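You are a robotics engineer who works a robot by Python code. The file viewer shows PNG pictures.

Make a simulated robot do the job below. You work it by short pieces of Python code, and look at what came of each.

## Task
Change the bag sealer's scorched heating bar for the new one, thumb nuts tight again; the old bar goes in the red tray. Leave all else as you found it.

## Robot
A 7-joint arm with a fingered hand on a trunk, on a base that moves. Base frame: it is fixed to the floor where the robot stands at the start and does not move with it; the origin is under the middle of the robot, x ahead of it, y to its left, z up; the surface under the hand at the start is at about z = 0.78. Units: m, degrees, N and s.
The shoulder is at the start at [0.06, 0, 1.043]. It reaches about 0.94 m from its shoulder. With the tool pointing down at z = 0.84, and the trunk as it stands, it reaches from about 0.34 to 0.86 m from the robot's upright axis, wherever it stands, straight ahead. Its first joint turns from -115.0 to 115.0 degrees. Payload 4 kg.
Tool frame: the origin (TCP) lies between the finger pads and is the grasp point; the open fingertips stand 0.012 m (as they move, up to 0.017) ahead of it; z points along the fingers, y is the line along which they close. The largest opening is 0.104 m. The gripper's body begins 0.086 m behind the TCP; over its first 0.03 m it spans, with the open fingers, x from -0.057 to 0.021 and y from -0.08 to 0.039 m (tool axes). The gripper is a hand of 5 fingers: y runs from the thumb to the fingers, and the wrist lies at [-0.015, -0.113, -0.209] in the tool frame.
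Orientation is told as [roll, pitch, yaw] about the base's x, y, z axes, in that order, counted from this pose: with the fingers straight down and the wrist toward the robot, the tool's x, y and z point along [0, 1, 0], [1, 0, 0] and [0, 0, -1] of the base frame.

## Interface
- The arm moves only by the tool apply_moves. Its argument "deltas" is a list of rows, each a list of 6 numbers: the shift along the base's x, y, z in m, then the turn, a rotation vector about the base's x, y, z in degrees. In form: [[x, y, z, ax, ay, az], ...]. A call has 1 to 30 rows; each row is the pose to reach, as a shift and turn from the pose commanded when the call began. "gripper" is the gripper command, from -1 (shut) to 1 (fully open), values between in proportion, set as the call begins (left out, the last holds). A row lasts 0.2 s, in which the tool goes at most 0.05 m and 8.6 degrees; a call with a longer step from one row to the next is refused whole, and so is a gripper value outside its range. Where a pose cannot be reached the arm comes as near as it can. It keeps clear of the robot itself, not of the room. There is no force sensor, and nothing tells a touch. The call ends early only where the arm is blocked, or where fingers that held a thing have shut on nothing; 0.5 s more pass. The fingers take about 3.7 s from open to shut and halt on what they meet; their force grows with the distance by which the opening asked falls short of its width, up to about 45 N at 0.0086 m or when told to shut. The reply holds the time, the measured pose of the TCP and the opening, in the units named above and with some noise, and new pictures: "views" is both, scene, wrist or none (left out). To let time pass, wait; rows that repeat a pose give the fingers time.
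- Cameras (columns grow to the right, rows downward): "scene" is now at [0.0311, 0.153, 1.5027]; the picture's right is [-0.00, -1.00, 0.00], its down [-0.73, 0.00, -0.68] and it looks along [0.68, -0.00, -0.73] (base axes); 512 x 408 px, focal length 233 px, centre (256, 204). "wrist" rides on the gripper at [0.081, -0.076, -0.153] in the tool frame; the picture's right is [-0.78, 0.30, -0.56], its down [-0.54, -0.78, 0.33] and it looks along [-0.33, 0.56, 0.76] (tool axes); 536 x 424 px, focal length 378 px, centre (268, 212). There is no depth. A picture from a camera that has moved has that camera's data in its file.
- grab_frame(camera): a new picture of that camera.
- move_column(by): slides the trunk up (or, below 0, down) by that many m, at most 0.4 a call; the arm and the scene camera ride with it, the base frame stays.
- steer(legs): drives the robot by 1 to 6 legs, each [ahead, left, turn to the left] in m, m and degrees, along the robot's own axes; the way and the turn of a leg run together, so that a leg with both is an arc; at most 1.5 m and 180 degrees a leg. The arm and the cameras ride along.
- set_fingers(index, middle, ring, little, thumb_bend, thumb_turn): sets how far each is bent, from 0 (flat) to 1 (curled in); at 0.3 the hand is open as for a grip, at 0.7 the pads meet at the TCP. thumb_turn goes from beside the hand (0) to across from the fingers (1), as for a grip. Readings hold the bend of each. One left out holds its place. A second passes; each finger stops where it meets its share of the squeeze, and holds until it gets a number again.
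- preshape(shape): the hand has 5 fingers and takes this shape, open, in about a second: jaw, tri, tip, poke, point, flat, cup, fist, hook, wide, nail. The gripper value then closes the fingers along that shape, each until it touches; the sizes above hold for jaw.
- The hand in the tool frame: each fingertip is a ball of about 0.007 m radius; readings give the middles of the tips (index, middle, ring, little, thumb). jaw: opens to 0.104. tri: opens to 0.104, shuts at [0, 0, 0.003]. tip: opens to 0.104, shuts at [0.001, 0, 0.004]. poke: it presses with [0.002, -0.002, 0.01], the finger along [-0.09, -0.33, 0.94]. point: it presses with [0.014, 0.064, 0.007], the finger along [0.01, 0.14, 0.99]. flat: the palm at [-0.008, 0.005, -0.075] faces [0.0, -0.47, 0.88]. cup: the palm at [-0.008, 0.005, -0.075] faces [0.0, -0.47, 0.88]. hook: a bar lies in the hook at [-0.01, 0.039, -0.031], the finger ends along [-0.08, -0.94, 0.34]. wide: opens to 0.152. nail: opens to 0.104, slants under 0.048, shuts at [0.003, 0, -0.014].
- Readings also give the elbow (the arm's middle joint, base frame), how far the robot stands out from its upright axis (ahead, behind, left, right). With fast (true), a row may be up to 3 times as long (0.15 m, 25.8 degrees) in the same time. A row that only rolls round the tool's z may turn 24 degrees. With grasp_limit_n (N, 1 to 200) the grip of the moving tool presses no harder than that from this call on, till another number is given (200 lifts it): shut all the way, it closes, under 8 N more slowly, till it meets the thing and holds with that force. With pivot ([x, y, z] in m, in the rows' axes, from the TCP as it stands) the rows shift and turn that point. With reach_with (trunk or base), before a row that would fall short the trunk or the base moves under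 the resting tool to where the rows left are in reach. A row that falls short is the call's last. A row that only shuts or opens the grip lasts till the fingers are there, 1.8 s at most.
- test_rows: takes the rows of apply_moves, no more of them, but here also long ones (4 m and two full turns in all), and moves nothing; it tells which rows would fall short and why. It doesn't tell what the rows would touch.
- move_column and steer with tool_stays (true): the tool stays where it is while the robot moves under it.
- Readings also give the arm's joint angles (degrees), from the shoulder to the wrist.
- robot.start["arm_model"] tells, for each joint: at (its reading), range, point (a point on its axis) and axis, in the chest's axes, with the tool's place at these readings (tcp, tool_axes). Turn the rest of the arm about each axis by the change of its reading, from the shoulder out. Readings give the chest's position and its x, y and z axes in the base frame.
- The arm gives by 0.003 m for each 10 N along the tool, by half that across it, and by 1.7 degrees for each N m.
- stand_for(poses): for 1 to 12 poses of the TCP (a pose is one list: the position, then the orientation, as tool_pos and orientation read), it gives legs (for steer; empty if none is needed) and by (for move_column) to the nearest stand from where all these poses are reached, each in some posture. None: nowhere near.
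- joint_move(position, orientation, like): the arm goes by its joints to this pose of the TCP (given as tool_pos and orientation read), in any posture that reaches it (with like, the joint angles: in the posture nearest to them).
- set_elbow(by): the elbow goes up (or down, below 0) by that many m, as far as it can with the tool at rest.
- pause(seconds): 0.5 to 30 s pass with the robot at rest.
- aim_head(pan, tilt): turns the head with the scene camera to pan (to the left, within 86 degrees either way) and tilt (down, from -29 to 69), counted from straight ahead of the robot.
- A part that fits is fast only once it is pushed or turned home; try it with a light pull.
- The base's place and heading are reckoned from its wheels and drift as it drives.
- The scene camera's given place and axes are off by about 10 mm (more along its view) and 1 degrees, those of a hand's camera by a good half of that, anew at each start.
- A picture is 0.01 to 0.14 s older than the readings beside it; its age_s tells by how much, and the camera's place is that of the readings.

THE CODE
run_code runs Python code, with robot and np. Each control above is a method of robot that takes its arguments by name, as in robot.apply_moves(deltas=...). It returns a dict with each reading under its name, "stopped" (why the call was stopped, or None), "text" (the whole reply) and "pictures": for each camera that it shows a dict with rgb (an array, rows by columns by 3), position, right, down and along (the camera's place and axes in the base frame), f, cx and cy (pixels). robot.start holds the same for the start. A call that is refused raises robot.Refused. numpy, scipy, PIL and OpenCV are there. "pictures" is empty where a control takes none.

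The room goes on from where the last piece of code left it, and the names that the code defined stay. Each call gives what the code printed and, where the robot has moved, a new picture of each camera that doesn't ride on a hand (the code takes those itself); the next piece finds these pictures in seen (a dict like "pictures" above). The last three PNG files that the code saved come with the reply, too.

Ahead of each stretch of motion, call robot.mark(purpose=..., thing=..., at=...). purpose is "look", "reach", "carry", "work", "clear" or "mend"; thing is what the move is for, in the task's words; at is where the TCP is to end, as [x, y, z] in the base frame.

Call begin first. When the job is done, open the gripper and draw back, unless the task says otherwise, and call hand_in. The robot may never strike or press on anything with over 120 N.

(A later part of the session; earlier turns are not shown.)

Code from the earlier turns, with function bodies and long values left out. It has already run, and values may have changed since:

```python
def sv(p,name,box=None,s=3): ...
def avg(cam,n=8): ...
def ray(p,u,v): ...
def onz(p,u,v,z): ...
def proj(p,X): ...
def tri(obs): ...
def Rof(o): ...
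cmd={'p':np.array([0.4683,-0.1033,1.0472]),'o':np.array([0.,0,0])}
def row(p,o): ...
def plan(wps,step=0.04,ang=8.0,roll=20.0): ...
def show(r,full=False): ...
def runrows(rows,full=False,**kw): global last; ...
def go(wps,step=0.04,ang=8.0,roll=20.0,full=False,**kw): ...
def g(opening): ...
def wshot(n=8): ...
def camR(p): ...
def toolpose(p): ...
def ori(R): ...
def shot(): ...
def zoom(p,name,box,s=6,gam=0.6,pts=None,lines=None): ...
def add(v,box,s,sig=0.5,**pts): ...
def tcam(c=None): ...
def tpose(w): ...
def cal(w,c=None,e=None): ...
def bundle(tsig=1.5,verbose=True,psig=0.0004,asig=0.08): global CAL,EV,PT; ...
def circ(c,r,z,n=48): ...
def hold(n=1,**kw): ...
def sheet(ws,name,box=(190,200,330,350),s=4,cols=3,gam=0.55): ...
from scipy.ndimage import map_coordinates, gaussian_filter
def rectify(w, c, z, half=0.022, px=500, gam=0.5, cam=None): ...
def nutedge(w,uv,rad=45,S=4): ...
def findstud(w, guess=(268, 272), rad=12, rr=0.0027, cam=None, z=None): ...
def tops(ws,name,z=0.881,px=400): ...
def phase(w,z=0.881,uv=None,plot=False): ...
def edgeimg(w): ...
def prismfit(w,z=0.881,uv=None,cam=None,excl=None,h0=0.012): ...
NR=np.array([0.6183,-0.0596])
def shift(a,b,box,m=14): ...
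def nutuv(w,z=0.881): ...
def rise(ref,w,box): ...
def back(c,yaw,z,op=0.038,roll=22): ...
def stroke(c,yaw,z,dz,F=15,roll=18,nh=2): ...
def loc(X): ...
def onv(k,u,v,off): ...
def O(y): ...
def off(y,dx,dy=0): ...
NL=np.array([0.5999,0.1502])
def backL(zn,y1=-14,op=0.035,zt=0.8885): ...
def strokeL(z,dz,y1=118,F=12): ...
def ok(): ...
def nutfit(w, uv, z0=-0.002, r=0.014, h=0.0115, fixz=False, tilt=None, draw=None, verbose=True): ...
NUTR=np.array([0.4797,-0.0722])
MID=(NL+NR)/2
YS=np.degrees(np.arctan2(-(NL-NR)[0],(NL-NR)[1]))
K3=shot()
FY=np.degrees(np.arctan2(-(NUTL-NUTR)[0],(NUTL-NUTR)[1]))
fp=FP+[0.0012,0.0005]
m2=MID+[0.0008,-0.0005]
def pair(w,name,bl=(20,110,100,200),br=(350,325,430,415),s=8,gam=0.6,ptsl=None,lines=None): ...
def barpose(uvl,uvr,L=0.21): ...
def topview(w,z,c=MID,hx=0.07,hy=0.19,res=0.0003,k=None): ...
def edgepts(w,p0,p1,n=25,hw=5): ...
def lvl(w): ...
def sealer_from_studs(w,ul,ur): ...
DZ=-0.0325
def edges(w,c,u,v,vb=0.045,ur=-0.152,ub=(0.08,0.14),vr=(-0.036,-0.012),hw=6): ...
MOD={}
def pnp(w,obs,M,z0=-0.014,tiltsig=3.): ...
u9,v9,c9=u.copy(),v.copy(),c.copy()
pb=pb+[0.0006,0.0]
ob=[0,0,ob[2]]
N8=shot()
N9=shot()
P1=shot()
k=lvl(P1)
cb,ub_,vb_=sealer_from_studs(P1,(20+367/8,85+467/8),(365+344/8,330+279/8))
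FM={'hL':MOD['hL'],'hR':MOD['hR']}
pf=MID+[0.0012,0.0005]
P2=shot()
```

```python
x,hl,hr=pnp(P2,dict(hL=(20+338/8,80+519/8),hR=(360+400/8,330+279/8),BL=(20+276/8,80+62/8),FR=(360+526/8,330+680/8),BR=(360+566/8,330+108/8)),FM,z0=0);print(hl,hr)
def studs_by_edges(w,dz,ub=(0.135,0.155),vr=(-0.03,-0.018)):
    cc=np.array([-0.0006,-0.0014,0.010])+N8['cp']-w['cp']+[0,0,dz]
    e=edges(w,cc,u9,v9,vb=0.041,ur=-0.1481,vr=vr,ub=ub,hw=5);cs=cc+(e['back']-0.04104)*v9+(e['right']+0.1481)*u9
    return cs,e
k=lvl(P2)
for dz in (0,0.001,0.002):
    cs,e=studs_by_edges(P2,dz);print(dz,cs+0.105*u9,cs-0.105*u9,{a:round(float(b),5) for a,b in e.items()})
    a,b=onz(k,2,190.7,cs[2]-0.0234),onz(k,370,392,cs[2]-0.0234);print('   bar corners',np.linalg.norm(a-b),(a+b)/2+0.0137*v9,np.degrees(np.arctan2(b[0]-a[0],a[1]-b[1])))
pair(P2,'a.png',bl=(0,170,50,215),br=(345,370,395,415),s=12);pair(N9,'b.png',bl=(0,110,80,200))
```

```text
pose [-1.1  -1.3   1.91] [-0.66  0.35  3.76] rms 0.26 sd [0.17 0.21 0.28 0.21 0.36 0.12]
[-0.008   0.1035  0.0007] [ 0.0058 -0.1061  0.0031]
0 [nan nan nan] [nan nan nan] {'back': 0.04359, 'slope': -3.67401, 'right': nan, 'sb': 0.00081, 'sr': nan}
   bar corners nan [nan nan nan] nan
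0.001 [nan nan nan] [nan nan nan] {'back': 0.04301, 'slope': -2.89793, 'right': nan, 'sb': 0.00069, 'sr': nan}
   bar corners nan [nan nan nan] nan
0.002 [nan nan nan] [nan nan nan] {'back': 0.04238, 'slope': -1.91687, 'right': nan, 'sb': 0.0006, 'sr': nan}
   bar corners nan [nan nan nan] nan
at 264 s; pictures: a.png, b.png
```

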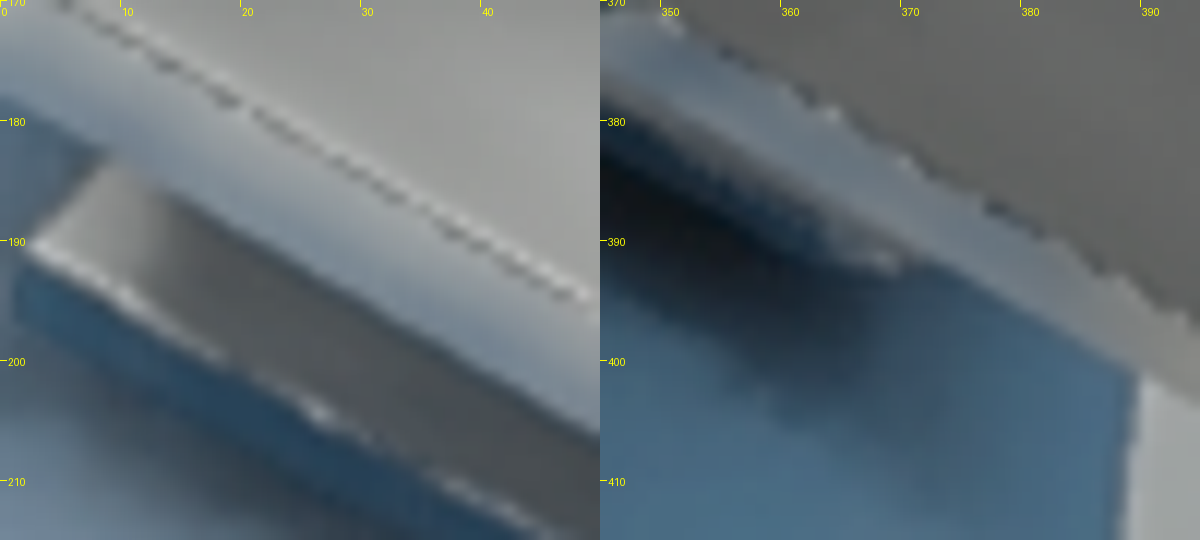

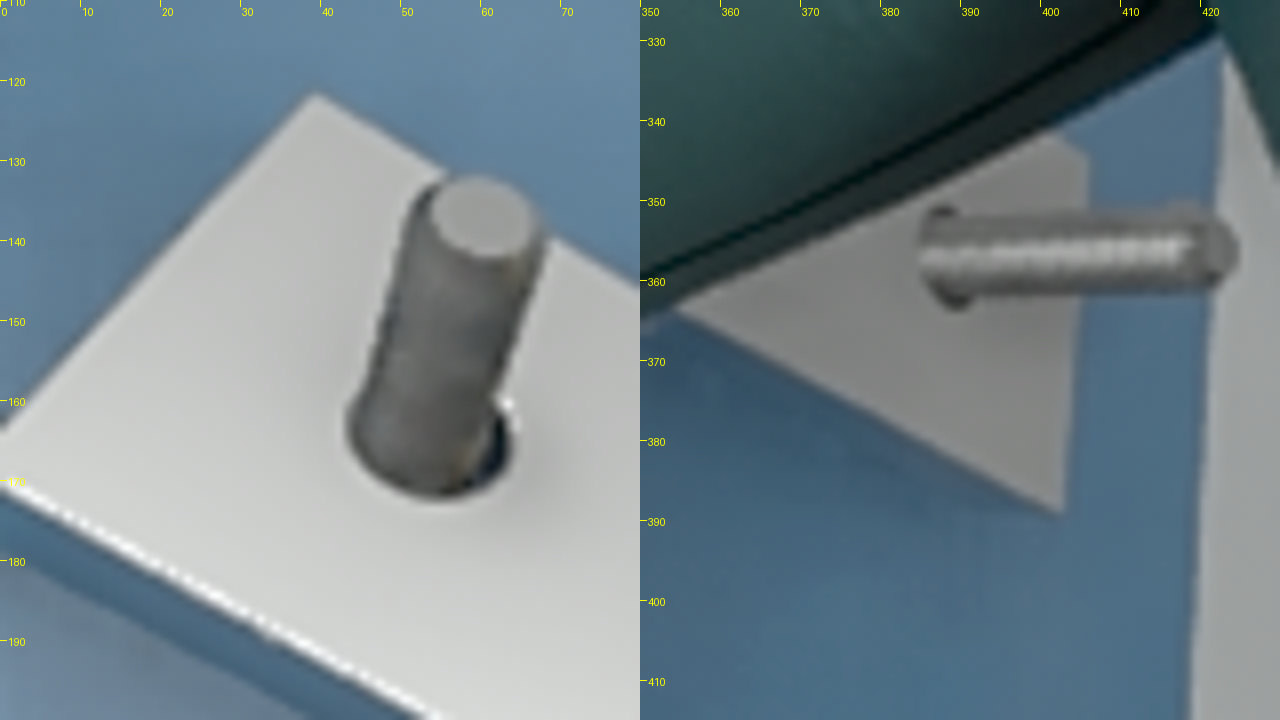

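```python
k9=lvl(N9);cs9,us9,vs9=sealer_from_studs(N9,(483/8,110+216/8),(350+578/8,325+249/8))
cb9,ub9,vb9=sealer_from_studs(N9,(430/8,110+434/8),(350+312/8,325+257/8));print('bar-stud',cb9-cs9,np.degrees(np.arctan2(vb9[1],vb9[0])-np.arctan2(vs9[1],vs9[0])))
FL9=onz(k9,-4,168,cb9[2])-cs9;FR9=onz(k9,350+425/8,325+517/8,cb9[2])-cs9;print(FL9,FR9,np.linalg.norm(FL9-FR9))
k=lvl(P2);z=-0.039
for i in range(30):
    a,b=onz(k,24/12,170+247/12,z),onz(k,345+300/12,370+275/12,z);z=k['position'][2]+(z-k['position'][2])*np.linalg.norm(FL9-FR9)/np.linalg.norm(a-b)
cs=(a-FL9+b-FR9)/2;print(a-FL9,b-FR9)
sl,sr=a-FL9+0.105*us9,b-FR9-0.105*us9;print('studs',sl,sr,'offsets',sl-hl,sr-hr)
print('edge check',[(onz(k,*q,cs[2]+DZ)-cs)@v9 for q in edgepts(P2,(3,78.5),(30,96),n=3)],[(onz(k,*q,cs[2]+DZ)-cs)@u9 for q in edgepts(P2,(389.3,405),(388,420),n=3)])
```

```text
bar-stud [ 0.0006 -0.0004 -0.0237] 0.03151864233742649
[-0.0232  0.1176 -0.0237] [-0.003  -0.1211 -0.0237] 0.2395385688780804
[ 0.0003 -0.0021 -0.0159] [-0.0006 -0.0022 -0.0159]
studs [-0.0087  0.1025 -0.0159] [ 0.0085 -0.1068 -0.0159] offsets [-0.0008 -0.001  -0.0166] [ 0.0027 -0.0008 -0.019 ]
edge check [np.float64(0.03908145716213857), np.float64(0.0418865437103857), np.float64(0.04189013842392627)] [np.float64(-0.15000609895123143), np.float64(-0.14995266799799672), np.float64(-0.14984241489584355)]
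at 264 s; pictures: none, as the robot has not moved
```

```python
pf=pf+[0.0009,-0.0011];of=[0.6,0,YS+1.15]
go([([*pf,0.8925],of),([*pf,0.8898],of),([*pf,0.8898],of)],full=True)
P3=shot()
def track(ref,w,q,r=9):
    x0,y0=int(round(q[0]))-r,int(round(q[1]))-r;s,sc=shift(ref,w,(x0,y0,x0+2*r,min(y0+2*r,417)),6);return np.array(q)+s,sc
ob2=dict(hL=(20+338/8,80+519/8),hR=(360+400/8,330+279/8),BL=(20+276/8,80+62/8),FR=(360+526/8,330+680/8))
ob3={}
for nm,q in ob2.items(): ob3[nm],sc=track(P2,P3,q,13 if nm=='hL' else 9);print(nm,ob3[nm]-q,round(sc,2))
x,hl,hr=pnp(P3,ob3,FM,z0=0,tiltsig=1.);print(hl,hr)
pair(P3,'a.png',bl=(0,165,50,210),br=(355,375,405,420),s=12)
```

```text
t 264.8 pos [0.6116, 0.0463, 0.8917] ori [0.5, 0.2, 5.9] open 0.0327  
  bend [0.57, 0.57, 1.0, 1.0, 0.55, 1.0] tips [[0.0088, 0.024, 0.0042], [-0.0079, 0.0248, 0.0044], [-0.0254, -0.0053, -0.0645], [-0.037, -0.006, -0.0701], [0.0, -0.0265, 0.0024]] 
  joints [-19.8, 33.6, -22.8, 101.6, 57.0, 16.2, -52.4] elbow [0.2406, 0.065, 1.3332] chest [0.0026, 0.0023, 1.0426]
ptc [ 0.0813 -0.0778 -0.1526] ori [0.5264 0.0647 5.8918] base [0.0015, 0.0023, -0.1]
hL [ 0.5 -2.5] 0.96
hR [-5.25 -1.25] 0.95
BL [ 0.   -4.25] 1.0
FR [-6.  -2.5] 0.99
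pose [-0.82 -1.43  1.61] [1.69 0.52 5.27] rms 0.21 sd [0.19 0.23 0.31 0.27 0.59 0.15]
[-0.0104  0.1031  0.0047] [ 0.0088 -0.1059 -0.0015]
at 265 s; pictures: scene, a.png
```

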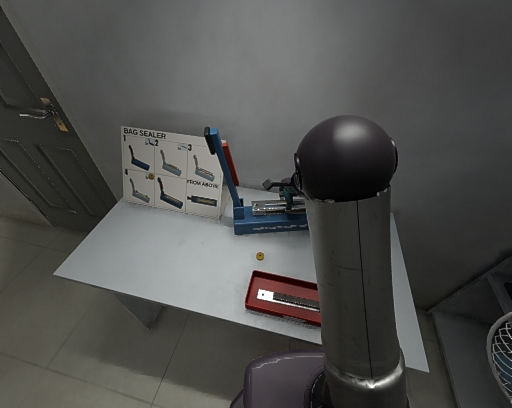

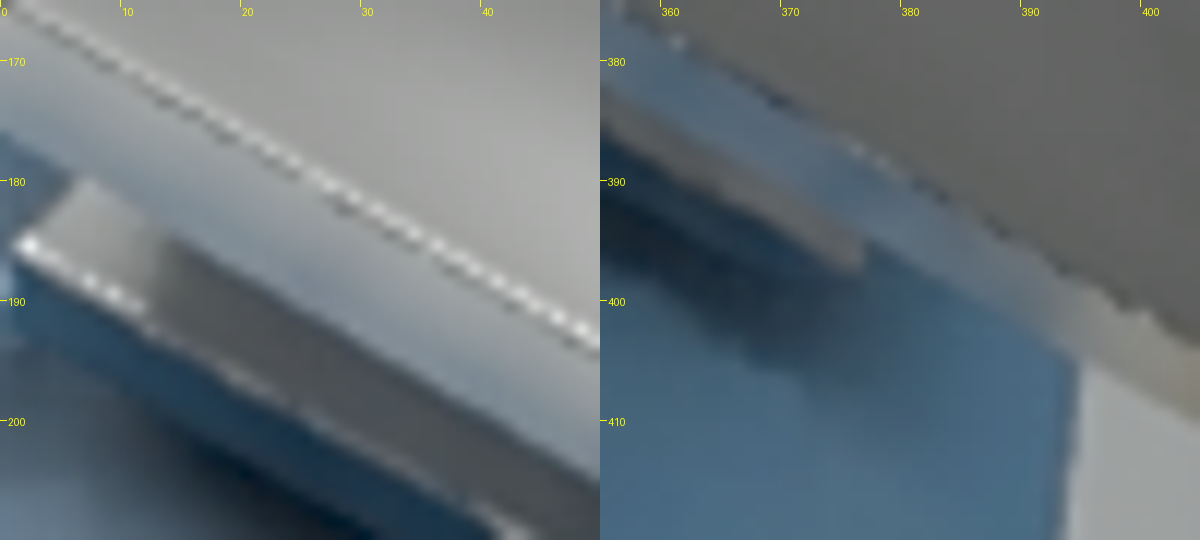

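```python
def studs_from_corners(w,qa,qb):
    k=lvl(w);z=-0.039
    for i in range(30):
        a,b=onz(k,*qa,z),onz(k,*qb,z);z=k['position'][2]+(z-k['position'][2])*np.linalg.norm(FL9-FR9)/np.linalg.norm(a-b)
    return a-FL9+0.105*us9,b-FR9-0.105*us9
sl,sr=studs_from_corners(P3,(13/12,165+243/12),(355+262/12,375+276/12));print('studs',sl,sr,'offsets',sl-hl,sr-hr)
k=lvl(P3);cs=(sl+sr)/2
print('edge check',[(onz(k,*q,cs[2]+DZ)-cs)@u9 for q in edgepts(P3,(394.5,408),(393.5,420),n=3)])
```

```text
studs [-0.0107  0.1029 -0.01  ] [ 0.0075 -0.1063 -0.01  ] offsets [-0.0003 -0.0002 -0.0147] [-0.0013 -0.0003 -0.0085]
edge check [np.float64(-0.14776559806911255), np.float64(-0.1476613459902916), np.float64(-0.1478975542082668)]
at 265 s; pictures: none, as the robot has not moved
```

```python
pf=pf+[-0.0008,-0.0002];of=[0.2,0,of[2]-0.2]
go([([*pf,0.8895],of),([*pf,0.879],of,0.002)],full=True)
P4=shot();pair(P4,'c.png',bl=(20,90,100,180),br=(360,330,440,420))
```

```text
t 266.7 pos [0.6088, 0.0449, 0.8787] ori [0.0, 0.3, 5.9] open 0.0325  
  bend [0.57, 0.57, 1.0, 1.0, 0.55, 1.0] tips [[0.0088, 0.024, 0.0042], [-0.0099, 0.0241, 0.0037], [-0.0254, -0.0053, -0.0645], [-0.037, -0.006, -0.0701], [0.0, -0.0265, 0.0024]] 
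  joints [-17.8, 34.6, -20.0, 102.0, 58.5, 14.0, -54.9] elbow [0.2518, 0.0619, 1.3331] chest [0.0026, 0.0022, 1.0426]
ptc [ 0.0804 -0.0753 -0.1516] ori [0.053  0.0832 5.893 ] base [0.0015, 0.0023, -0.1]
at 267 s; pictures: scene, c.png
```

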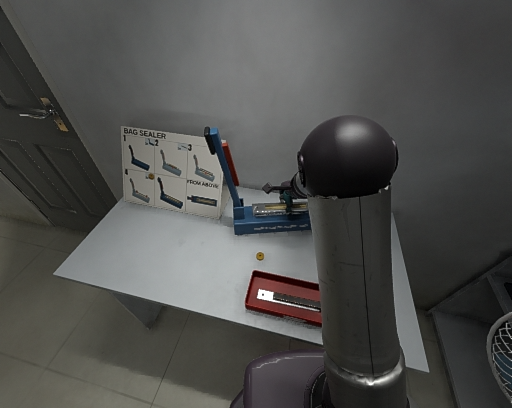

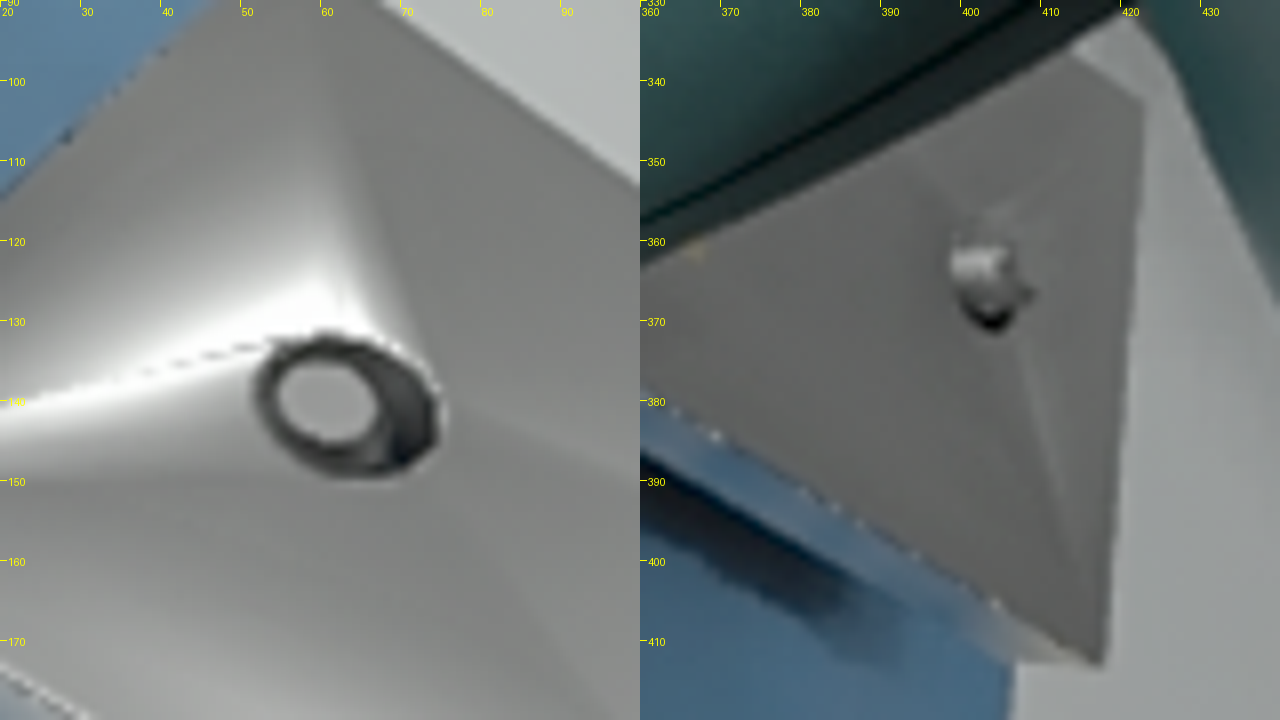

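```python
pf=pf+[0.0006,0.0004];of=[0,0,of[2]]
go([([*pf,0.8645],of,0.003)],full=True)
P5=shot();pair(P5,'c.png',bl=(20,90,100,180),br=(360,330,440,420));sv(P5,'b.png',None,2);pair(K3,'a.png',bl=(20,90,100,180),br=(360,330,440,420))
```

```text
t 268.0 pos [0.6106, 0.0456, 0.865] ori [-0.1, 0.3, 6.0] open 0.0327  
  bend [0.57, 0.57, 1.0, 1.0, 0.55, 1.0] tips [[0.0088, 0.024, 0.0042], [-0.0087, 0.0226, 0.0042], [-0.0254, -0.0053, -0.0645], [-0.037, -0.006, -0.0701], [0.0, -0.0265, 0.0024]] 
  joints [-14.7, 35.7, -16.0, 102.2, 60.6, 11.6, -58.1] elbow [0.2585, 0.052, 1.3288] chest [0.0024, 0.0022, 1.0426]
ptc [ 0.0822 -0.0765 -0.1526] ori [0.0994 0.0657 5.9114] base [0.0015, 0.0023, -0.1]
at 268 s; pictures: scene, c.png, b.png, a.png
```

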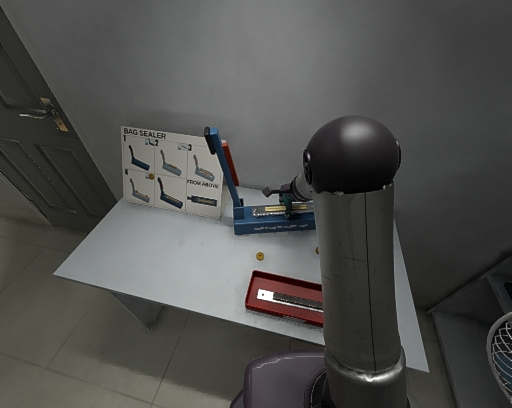

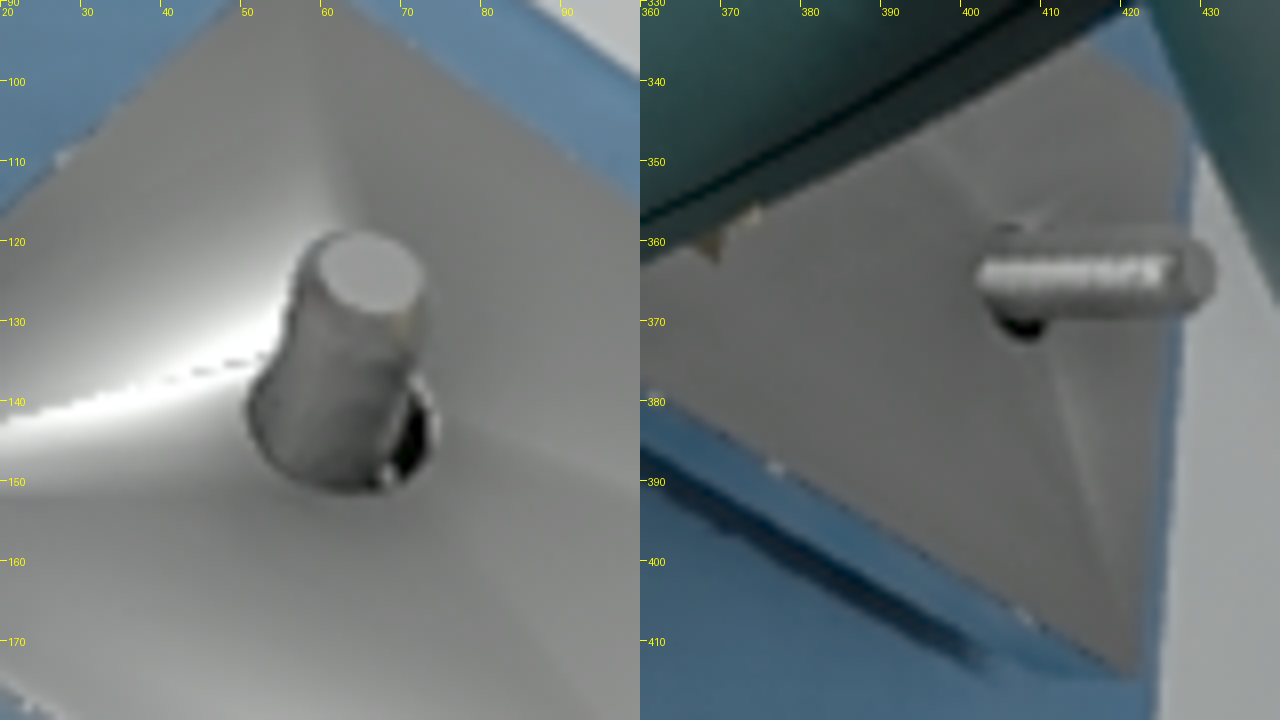

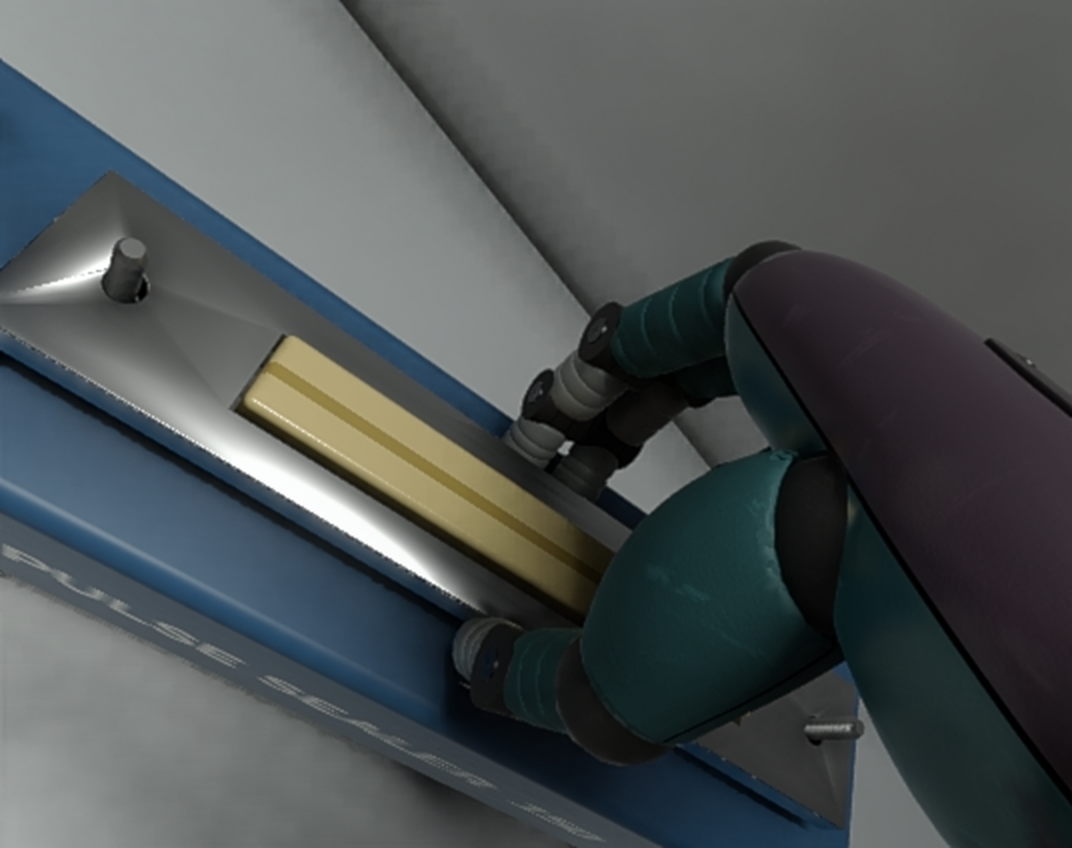

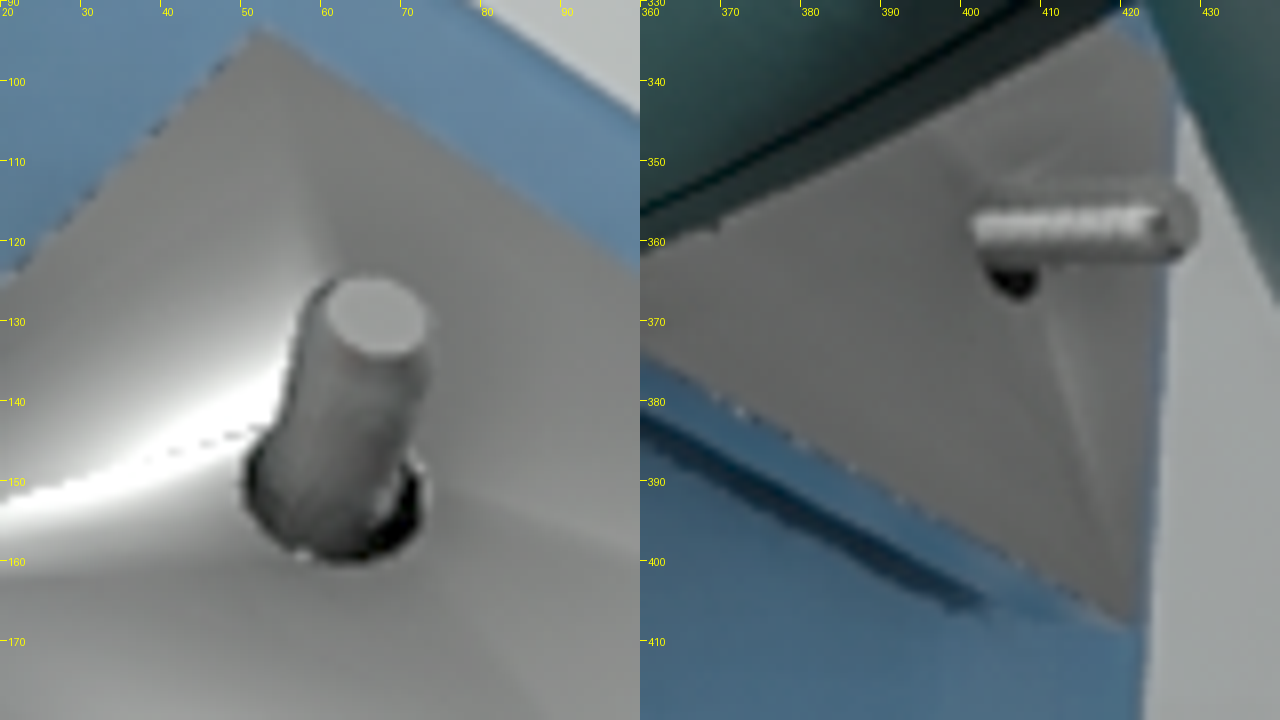

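```python
robot.mark(purpose='clear',thing='clamp frame over the heating bar',at=[*pf,0.90])
hold(1,gripper=g(0.054))
P6=shot();pair(P6,'c.png',bl=(20,90,100,180),br=(360,330,440,420))
seq=[([*pf,0.895],6),([0.56,0.0,0.905],12),([0.50,-0.06,0.88],22),([*NUTR,0.83],30),([*NUTR,0.792],30),([*NUTR,0.83],30),([0.51,-0.07,0.895],50),([0.58,-0.063,0.915],75),([*NR,0.905],85),([*NR,0.884],85),([*NR,0.884],0),([*NR,0.884],-85),([*NR,0.884],0),([*NR,0.884],85)]
print(robot.test_rows(deltas=[row(p,[0,0,y]) for p,y in seq])['text'])
```

```text
t 269.4 pos [0.6105, 0.0444, 0.8644] ori [0.0, 0.3, 5.9] open 0.0543  
ptc [ 0.0833 -0.0768 -0.153 ] ori [0.0118 0.2126 5.9578] base [0.0015, 0.0023, -0.1]
every row is in reach
fingertips at the last pose, as now bent (base frame): [[0.612, -0.024, 0.88], [0.63, -0.026, 0.88], [0.642, -0.068, 0.942], [0.654, -0.07, 0.948], [0.615, -0.094, 0.881]]
at 269 s; pictures: scene, c.png
```

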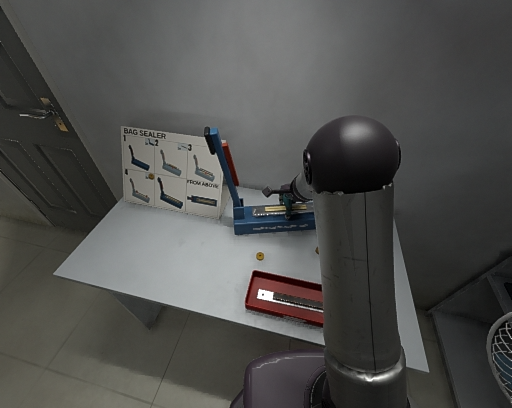

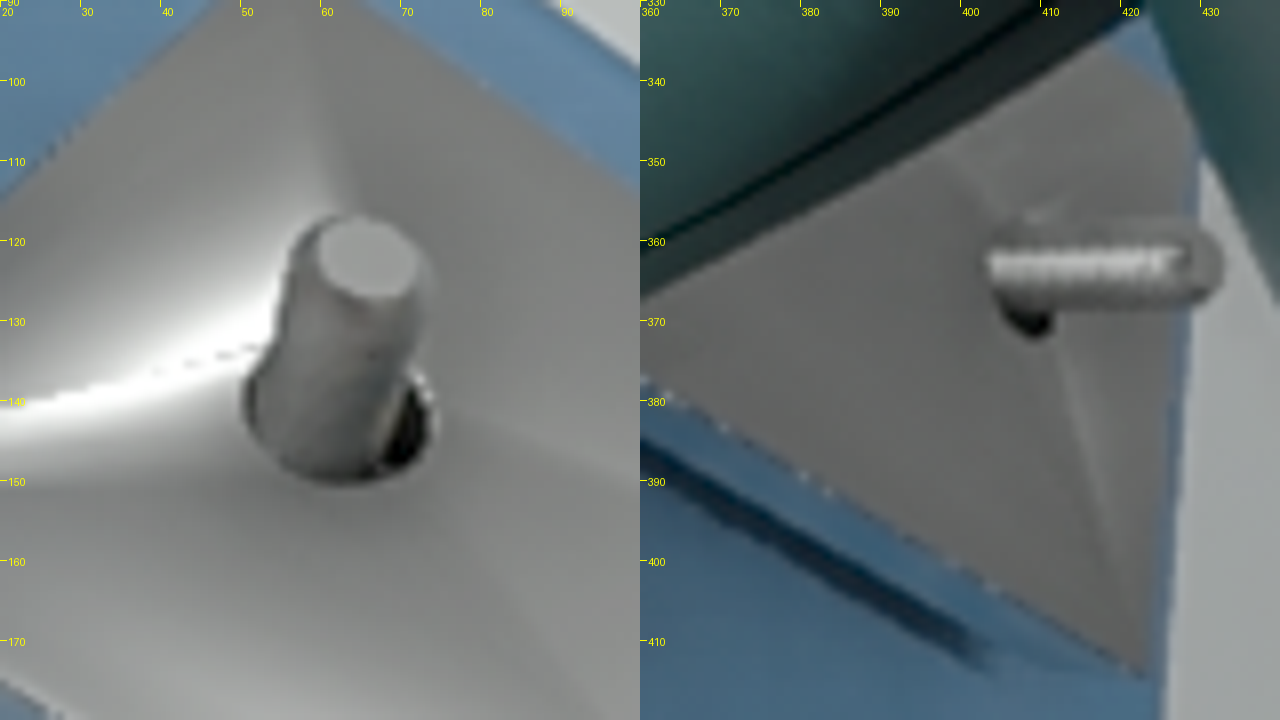

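```python
robot.mark(purpose='reach',thing='right thumb nut',at=[*NUTR,0.792])
go([([*pf,0.895],6,0.016),([0.56,0.0,0.905],20),([0.50,-0.06,0.88],40),([*NUTR,0.835],50),([*NUTR,0.814],50,0.012)],ang=8.4,full=True)
Q1=shot();sv(Q1,'a.png',None,1.5)
def findhole(w,guess,rad=12):
    Y=gaussian_filter(np.log(w['rgb'].astype(float).sum(2)+20),2.5)-gaussian_filter(np.log(w['rgb'].astype(float).sum(2)+20),6)
    x0,y0=int(guess[0]-rad),int(guess[1]-rad);sub=Y[y0:y0+2*rad,x0:x0+2*rad];i=np.unravel_index(sub.argmin(),sub.shape);return np.array([x0+i[1]+.5,y0+i[0]+.5])
uv=findhole(Q1,proj(cal(Q1),[*NUTR,0.794]));c,R=nutfit(Q1,uv,z0=0.02,draw='b.png');t,Rw=tpose(Q1);print(t+Rw@c,cmd['p']+Rw@c,onz(cal(Q1),*proj(tcam(),c),0.7945))
```

```text
t 272.9 pos [0.4806, -0.0736, 0.8146] ori [-0.2, 0.0, 49.9] open 0.0543  
  bend [0.49, 0.49, 0.95, 0.96, 0.49, 1.0] tips [[0.0087, 0.0338, 0.0042], [-0.0086, 0.0339, 0.0033], [-0.0243, -0.0065, -0.0548], [-0.0357, -0.0074, -0.0625], [0.0008, -0.0356, 0.0029]] 
  joints [20.5, 37.3, -6.0, 111.3, 67.4, 43.1, -130.9] elbow [0.2562, -0.0742, 1.3214] chest [0.002, -0.0004, 1.0434]
ptc [ 0.0824 -0.0754 -0.1515] ori [-0.1106 -0.0242 49.8001] base [0.0015, 0.0023, -0.1]
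nut top [-0.5  4.6 18.1] tilt [-0.1 -0.1] bottom [-0.5  4.6 30.6] uv [249.0623 272.6091] score [np.float64(-0.481), np.float64(-0.481), np.float64(-0.481)]
[ 0.4832 -0.0691  0.7954] [ 0.4831 -0.069   0.7959] [ 0.4839 -0.069   0.7945]
at 273 s; pictures: scene, a.png, b.png
```

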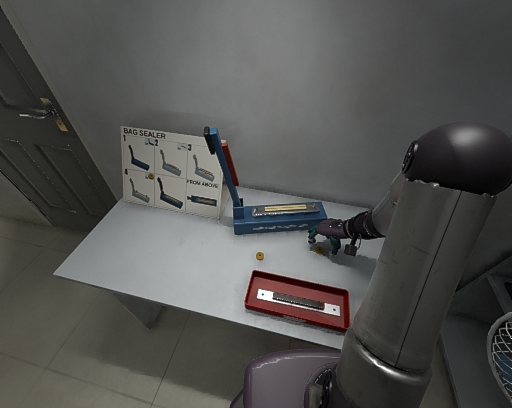

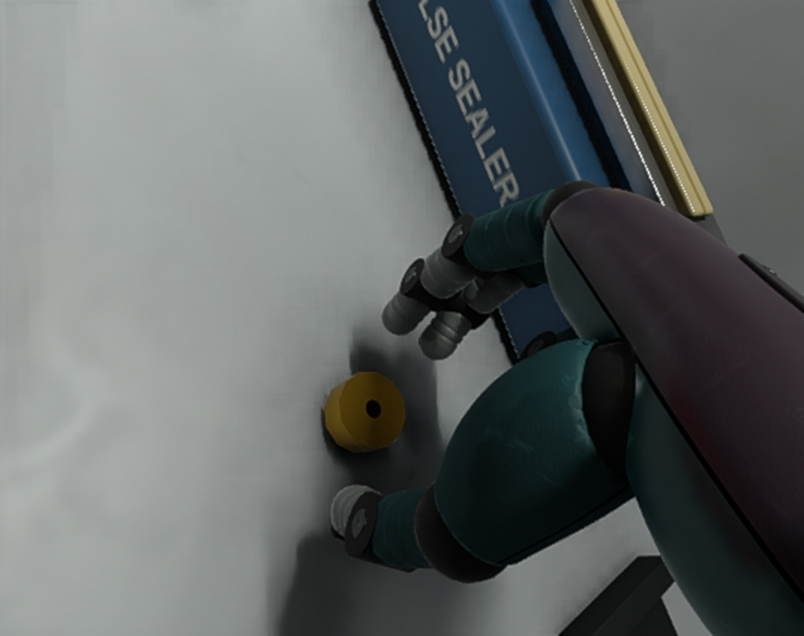

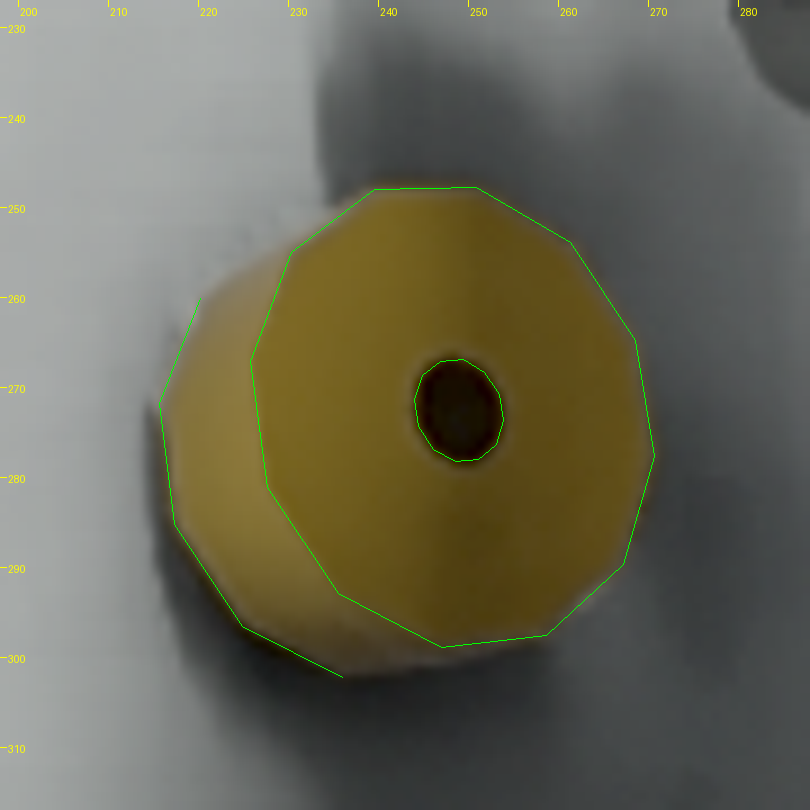

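```python
pr=np.array([0.4835,-0.069])-off(50,-0.0003,0.001)
robot.mark(purpose='reach',thing='right thumb nut',at=[*pr,0.792])
go([([*pr,0.80],50,0.008),([*pr,0.7922],50,0.004)],gripper=g(0.038))
Q2=shot();nutfit(Q2,findhole(Q2,(268,270)))
hold(1,gripper=-1,grasp_limit_n=12,full=True)
Q3=shot();nutfit(Q3,findhole(Q3,(268,270)))
sheet([Q2,Q3],'a.png',box=(200,220,310,340),s=5,cols=3,gam=0.5)
seq=[([*pr,0.83],50),([0.51,-0.07,0.895],60),([0.58,-0.063,0.92],78),([*NR,0.915],85),([*NR,0.884],85),([*NR,0.884],0),([*NR,0.884],-85),([*NR,0.884],0),([*NR,0.884],85)]
print(robot.test_rows(deltas=[row(p,[0,0,y]) for p,y in seq])['text'])
```

```text
t 274.2 pos [0.4819, -0.0686, 0.7917] ori [-0.2, 0.0, 49.9] open 0.038  
ptc [ 0.0809 -0.0764 -0.1533] ori [-0.2138  0.0076 49.9026] base [0.0015, 0.0023, -0.1]
nut top [-0.9  0.  -3.3] tilt [-0.5  0.6] bottom [-0.8  0.1  9.2] uv [269.9574 272.0141] score [np.float64(-0.52), np.float64(-0.52), np.float64(-0.52)]
t 276.0 pos [0.4817, -0.0687, 0.7916] ori [-0.1, 0.0, 49.9] open 0.0215  
  bend [0.63, 0.63, 0.99, 1.0, 0.6, 1.0] tips [[0.0078, 0.0162, 0.0036], [-0.0078, 0.0159, 0.0037], [-0.0246, -0.006, -0.0604], [-0.0364, -0.0075, -0.0668], [0.0009, -0.0203, 0.0029]] 
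  joints [21.2, 40.5, -4.4, 110.9, 70.0, 41.1, -134.2] elbow [0.2728, -0.0826, 1.3111] chest [0.002, -0.0004, 1.0434]
ptc [ 0.0808 -0.0764 -0.1533] ori [-0.1971  0.003  49.8926] base [0.0015, 0.0023, -0.1]
nut top [-0.8 -0.5 -3.3] tilt [-0.2  0.5] bottom [-0.7 -0.4  9.2] uv [269.347  272.7999] score [np.float64(-0.475), np.float64(-0.475), np.float64(-0.475)]
every row is in reach
fingertips at the last pose, as now bent (base frame): [[0.612, -0.042, 0.88], [0.627, -0.044, 0.88], [0.642, -0.068, 0.945], [0.653, -0.07, 0.951], [0.615, -0.079, 0.881]]
at 276 s; pictures: scene, a.png
```

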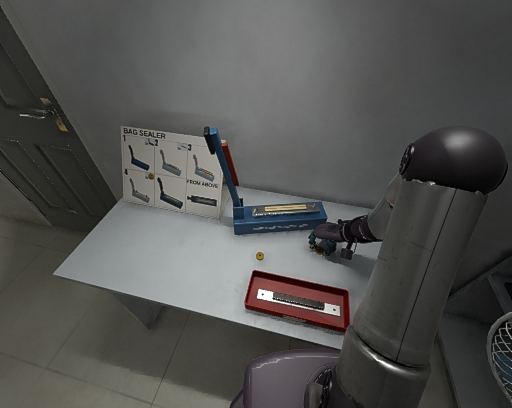

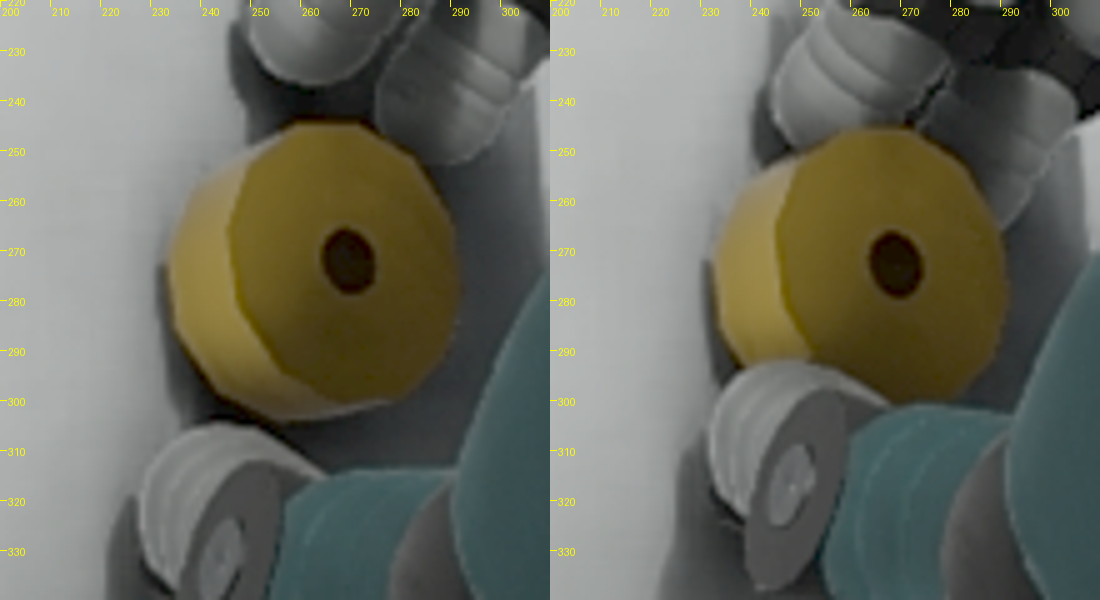

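```python
robot.mark(purpose='carry',thing='right thumb nut',at=[*NR,0.883])
pn=NR+off(85,0.0007,0.0012)
go([([*pr,0.805],50,0.007),([*pr,0.84],52,0.02),([0.51,-0.068,0.895],62,0.03),([0.58,-0.062,0.922],78,0.03),([*pn,0.92],85,0.02),([*pn,0.913],85,0.004)],full=True,grasp_limit_n=14)
Q4=shot();c,R=nutfit(Q4,findhole(Q4,(268,270)))
zoom(Q4,'a.png',(175,230,305,340),9)
```

```text
t 279.4 pos [0.618, -0.0563, 0.912] ori [0.1, 0.1, 84.9] open 0.0183  
  bend [0.64, 0.64, 1.0, 1.0, 0.61, 1.0] tips [[0.0091, 0.0155, 0.0044], [-0.0092, 0.0153, 0.004], [-0.025, -0.004, -0.0656], [-0.0368, -0.0057, -0.0708], [0.0004, -0.0191, 0.0028]] 
  joints [13.4, 50.2, -6.6, 64.5, 41.8, 79.0, -116.2] elbow [0.3223, -0.0638, 1.2638] chest [0.0007, -0.0001, 1.0431]
ptc [ 0.0816 -0.0765 -0.1535] ori [ 0.1943  0.0244 84.7582] base [0.0015, 0.0023, -0.1]
nut top [-2.2  0.7 -0.1] tilt [0.4 1. ] bottom [-1.9  0.6 12.4] uv [268.5465 273.4738] score [np.float64(-0.481), np.float64(-0.481), np.float64(-0.48)]
at 279 s; pictures: scene, a.png
```

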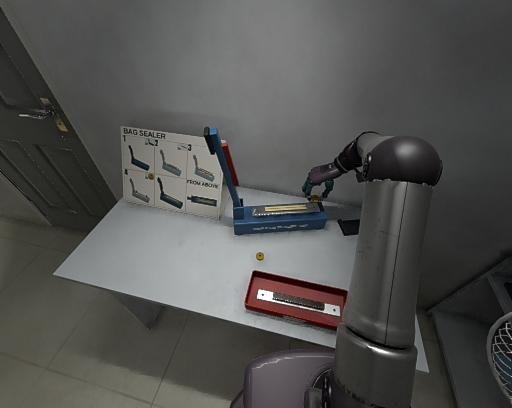

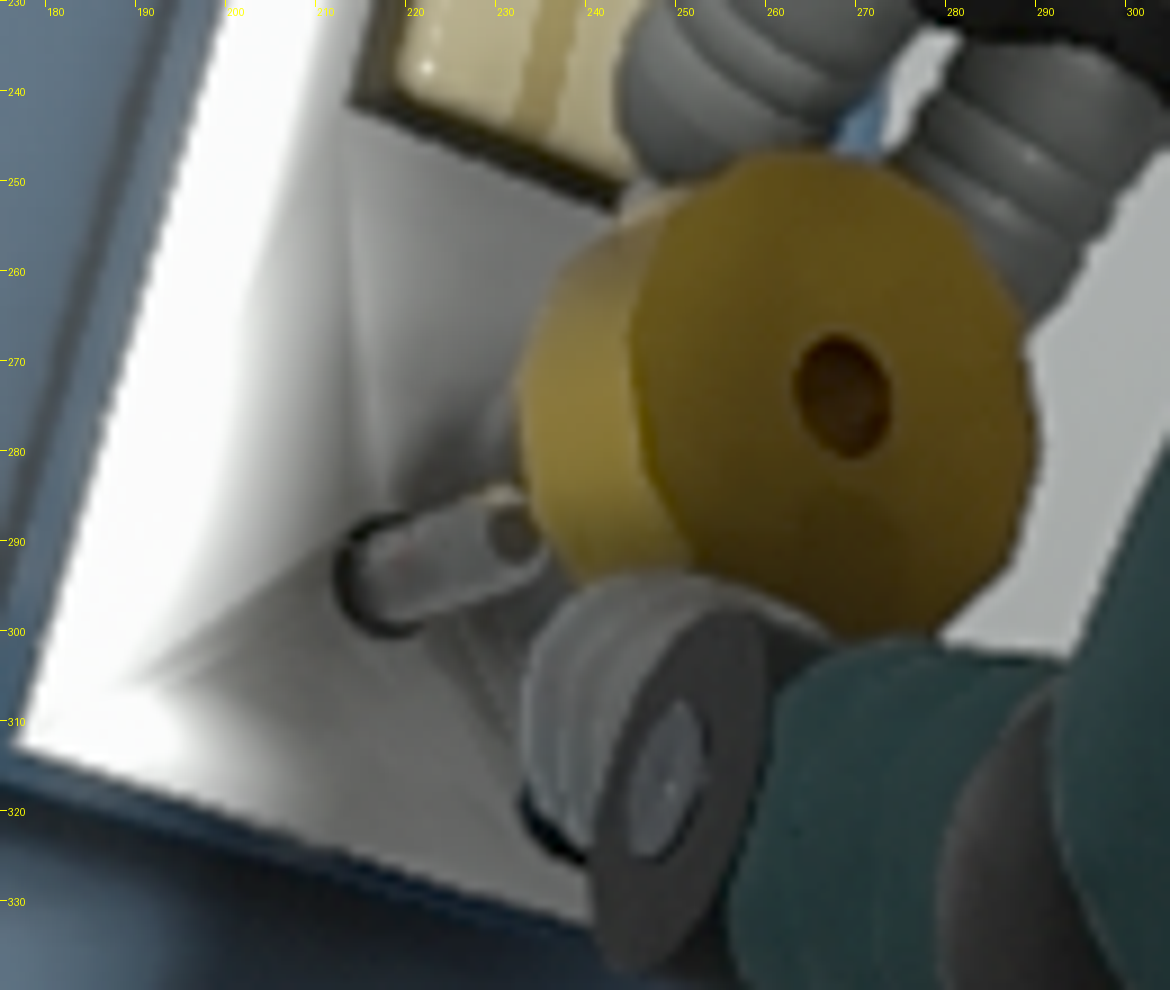

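```python
q=proj(cal(Q4),[*NL,0.8815]);print(q);bx=(int(q[0])-25,max(0,int(q[1])-20),int(q[0])+25,int(q[1])+25);print(bx);zoom(Q4,'a.png',bx,16)
k=lvl(Q4)
for zs in (-0.031,-0.032):
  for zn in (0.001,0.002,0.003):
    s=onz(k,175+513/9,230+532/9,zs);n_=onz(k,268.55,273.5,zn);print(zs,zn,np.round((s-n_)[:2]*1e3,2),np.round(s[:2]*1e3,2))
```

```text
[283.2075  43.624 ]
(258, 23, 308, 68)
-0.031 0.001 [-1.87 -2.83] [-0.16 -2.81]
-0.031 0.002 [-1.3  -2.35] [-0.16 -2.81]
-0.031 0.003 [-0.73 -1.87] [-0.16 -2.81]
-0.032 0.001 [-1.41 -2.45] [ 0.3  -2.43]
-0.032 0.002 [-0.84 -1.97] [ 0.3  -2.43]
-0.032 0.003 [-0.28 -1.49] [ 0.3  -2.43]
at 279 s; pictures: a.png
```

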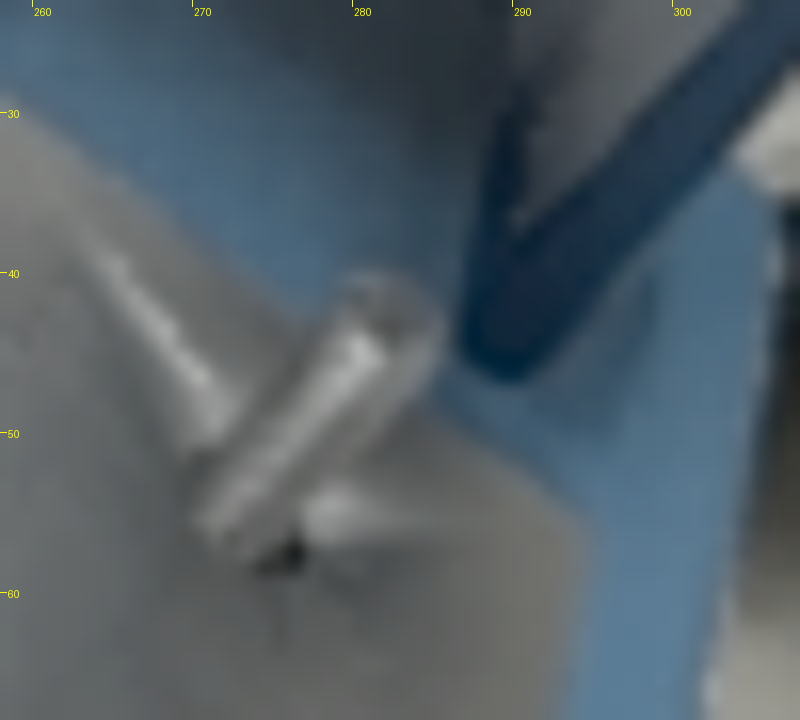

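```python
c_,u_,v_=sealer_from_studs(Q4,(258+388/16,23+308/16),(175+513/9,230+532/9));print(c_-0.105*u_,np.degrees(np.arctan2(v_[1],v_[0])))
# references that stay in view: frame corner and hole edge
s4=onz(k,175+513/9,230+532/9,-0.0315);cor4=onz(k,175+15/9,230+745/9,-0.0315-0.0148)-s4;win4=onz(k,175+346/9,230+105/9,-0.0315-0.0148)-s4
pn=pn+[-0.0010,-0.0021]
go([([*pn,0.905],85,0.008),([*pn,0.8965],85,0.004)],full=True)
Q5=shot();c,R=nutfit(Q5,findhole(Q5,(268,270)))
zoom(Q5,'a.png',(185,215,315,325),9)
```

```text
[-0.0004 -0.003  -0.0305] 5.074918285450492
t 281.0 pos [0.6169, -0.0584, 0.8979] ori [0.0, 0.1, 84.9] open 0.0181  
  bend [0.63, 0.63, 1.0, 1.0, 0.62, 1.0] tips [[0.0083, 0.0159, 0.0045], [-0.0084, 0.016, 0.0043], [-0.025, -0.004, -0.0656], [-0.0368, -0.0057, -0.0708], [0.0015, -0.0189, 0.004]] 
  joints [13.9, 51.2, -6.3, 65.3, 41.9, 77.7, -117.7] elbow [0.3251, -0.0671, 1.2626] chest [0.0007, -0.0001, 1.0431]
ptc [ 0.0813 -0.0771 -0.1515] ori [ 0.1054  0.0215 84.7961] base [0.0015, 0.0023, -0.1]
nut top [-1.6  0.9 -0.8] tilt [1.5 0.7] bottom [-1.4  0.6 11.7] uv [268.5019 272.1687] score [np.float64(-0.494), np.float64(-0.494), np.float64(-0.494)]
at 281 s; pictures: scene, a.png
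```

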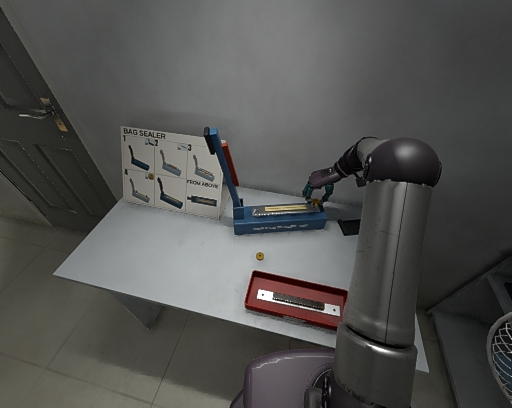

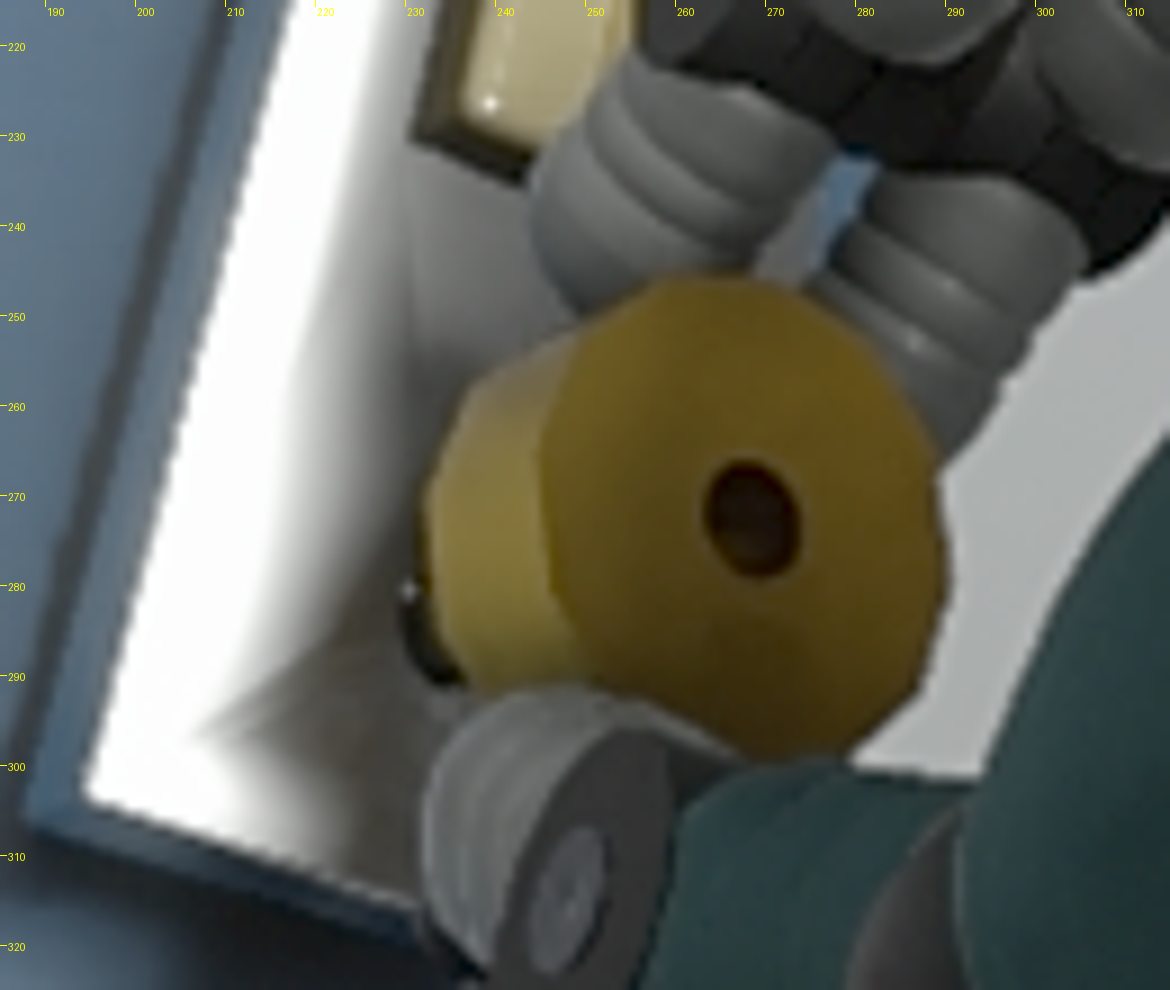

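```python
k=lvl(Q5)
for zs in (-0.0145,-0.0155):
    s1=onz(k,185+84/9,215+797/9,zs-0.0148)-cor4;s2=onz(k,185+409/9,215+140/9,zs-0.0148)-win4
    for zn in (0.001,0.002):
        n_=onz(k,268.5,272.3,zn);print(zs,zn,np.round((s1-n_)[:2]*1e3,2),np.round((s2-n_)[:2]*1e3,2))
```

```text
-0.0145 0.001 [ 0.22 -0.12] [ 0.12 -0.46]
-0.0145 0.002 [0.78 0.36] [0.68 0.02]
-0.0155 0.001 [0.58 0.18] [0.51 0.09]
-0.0155 0.002 [1.14 0.66] [1.08 0.58]
at 281 s; pictures: none, as the robot has not moved
```

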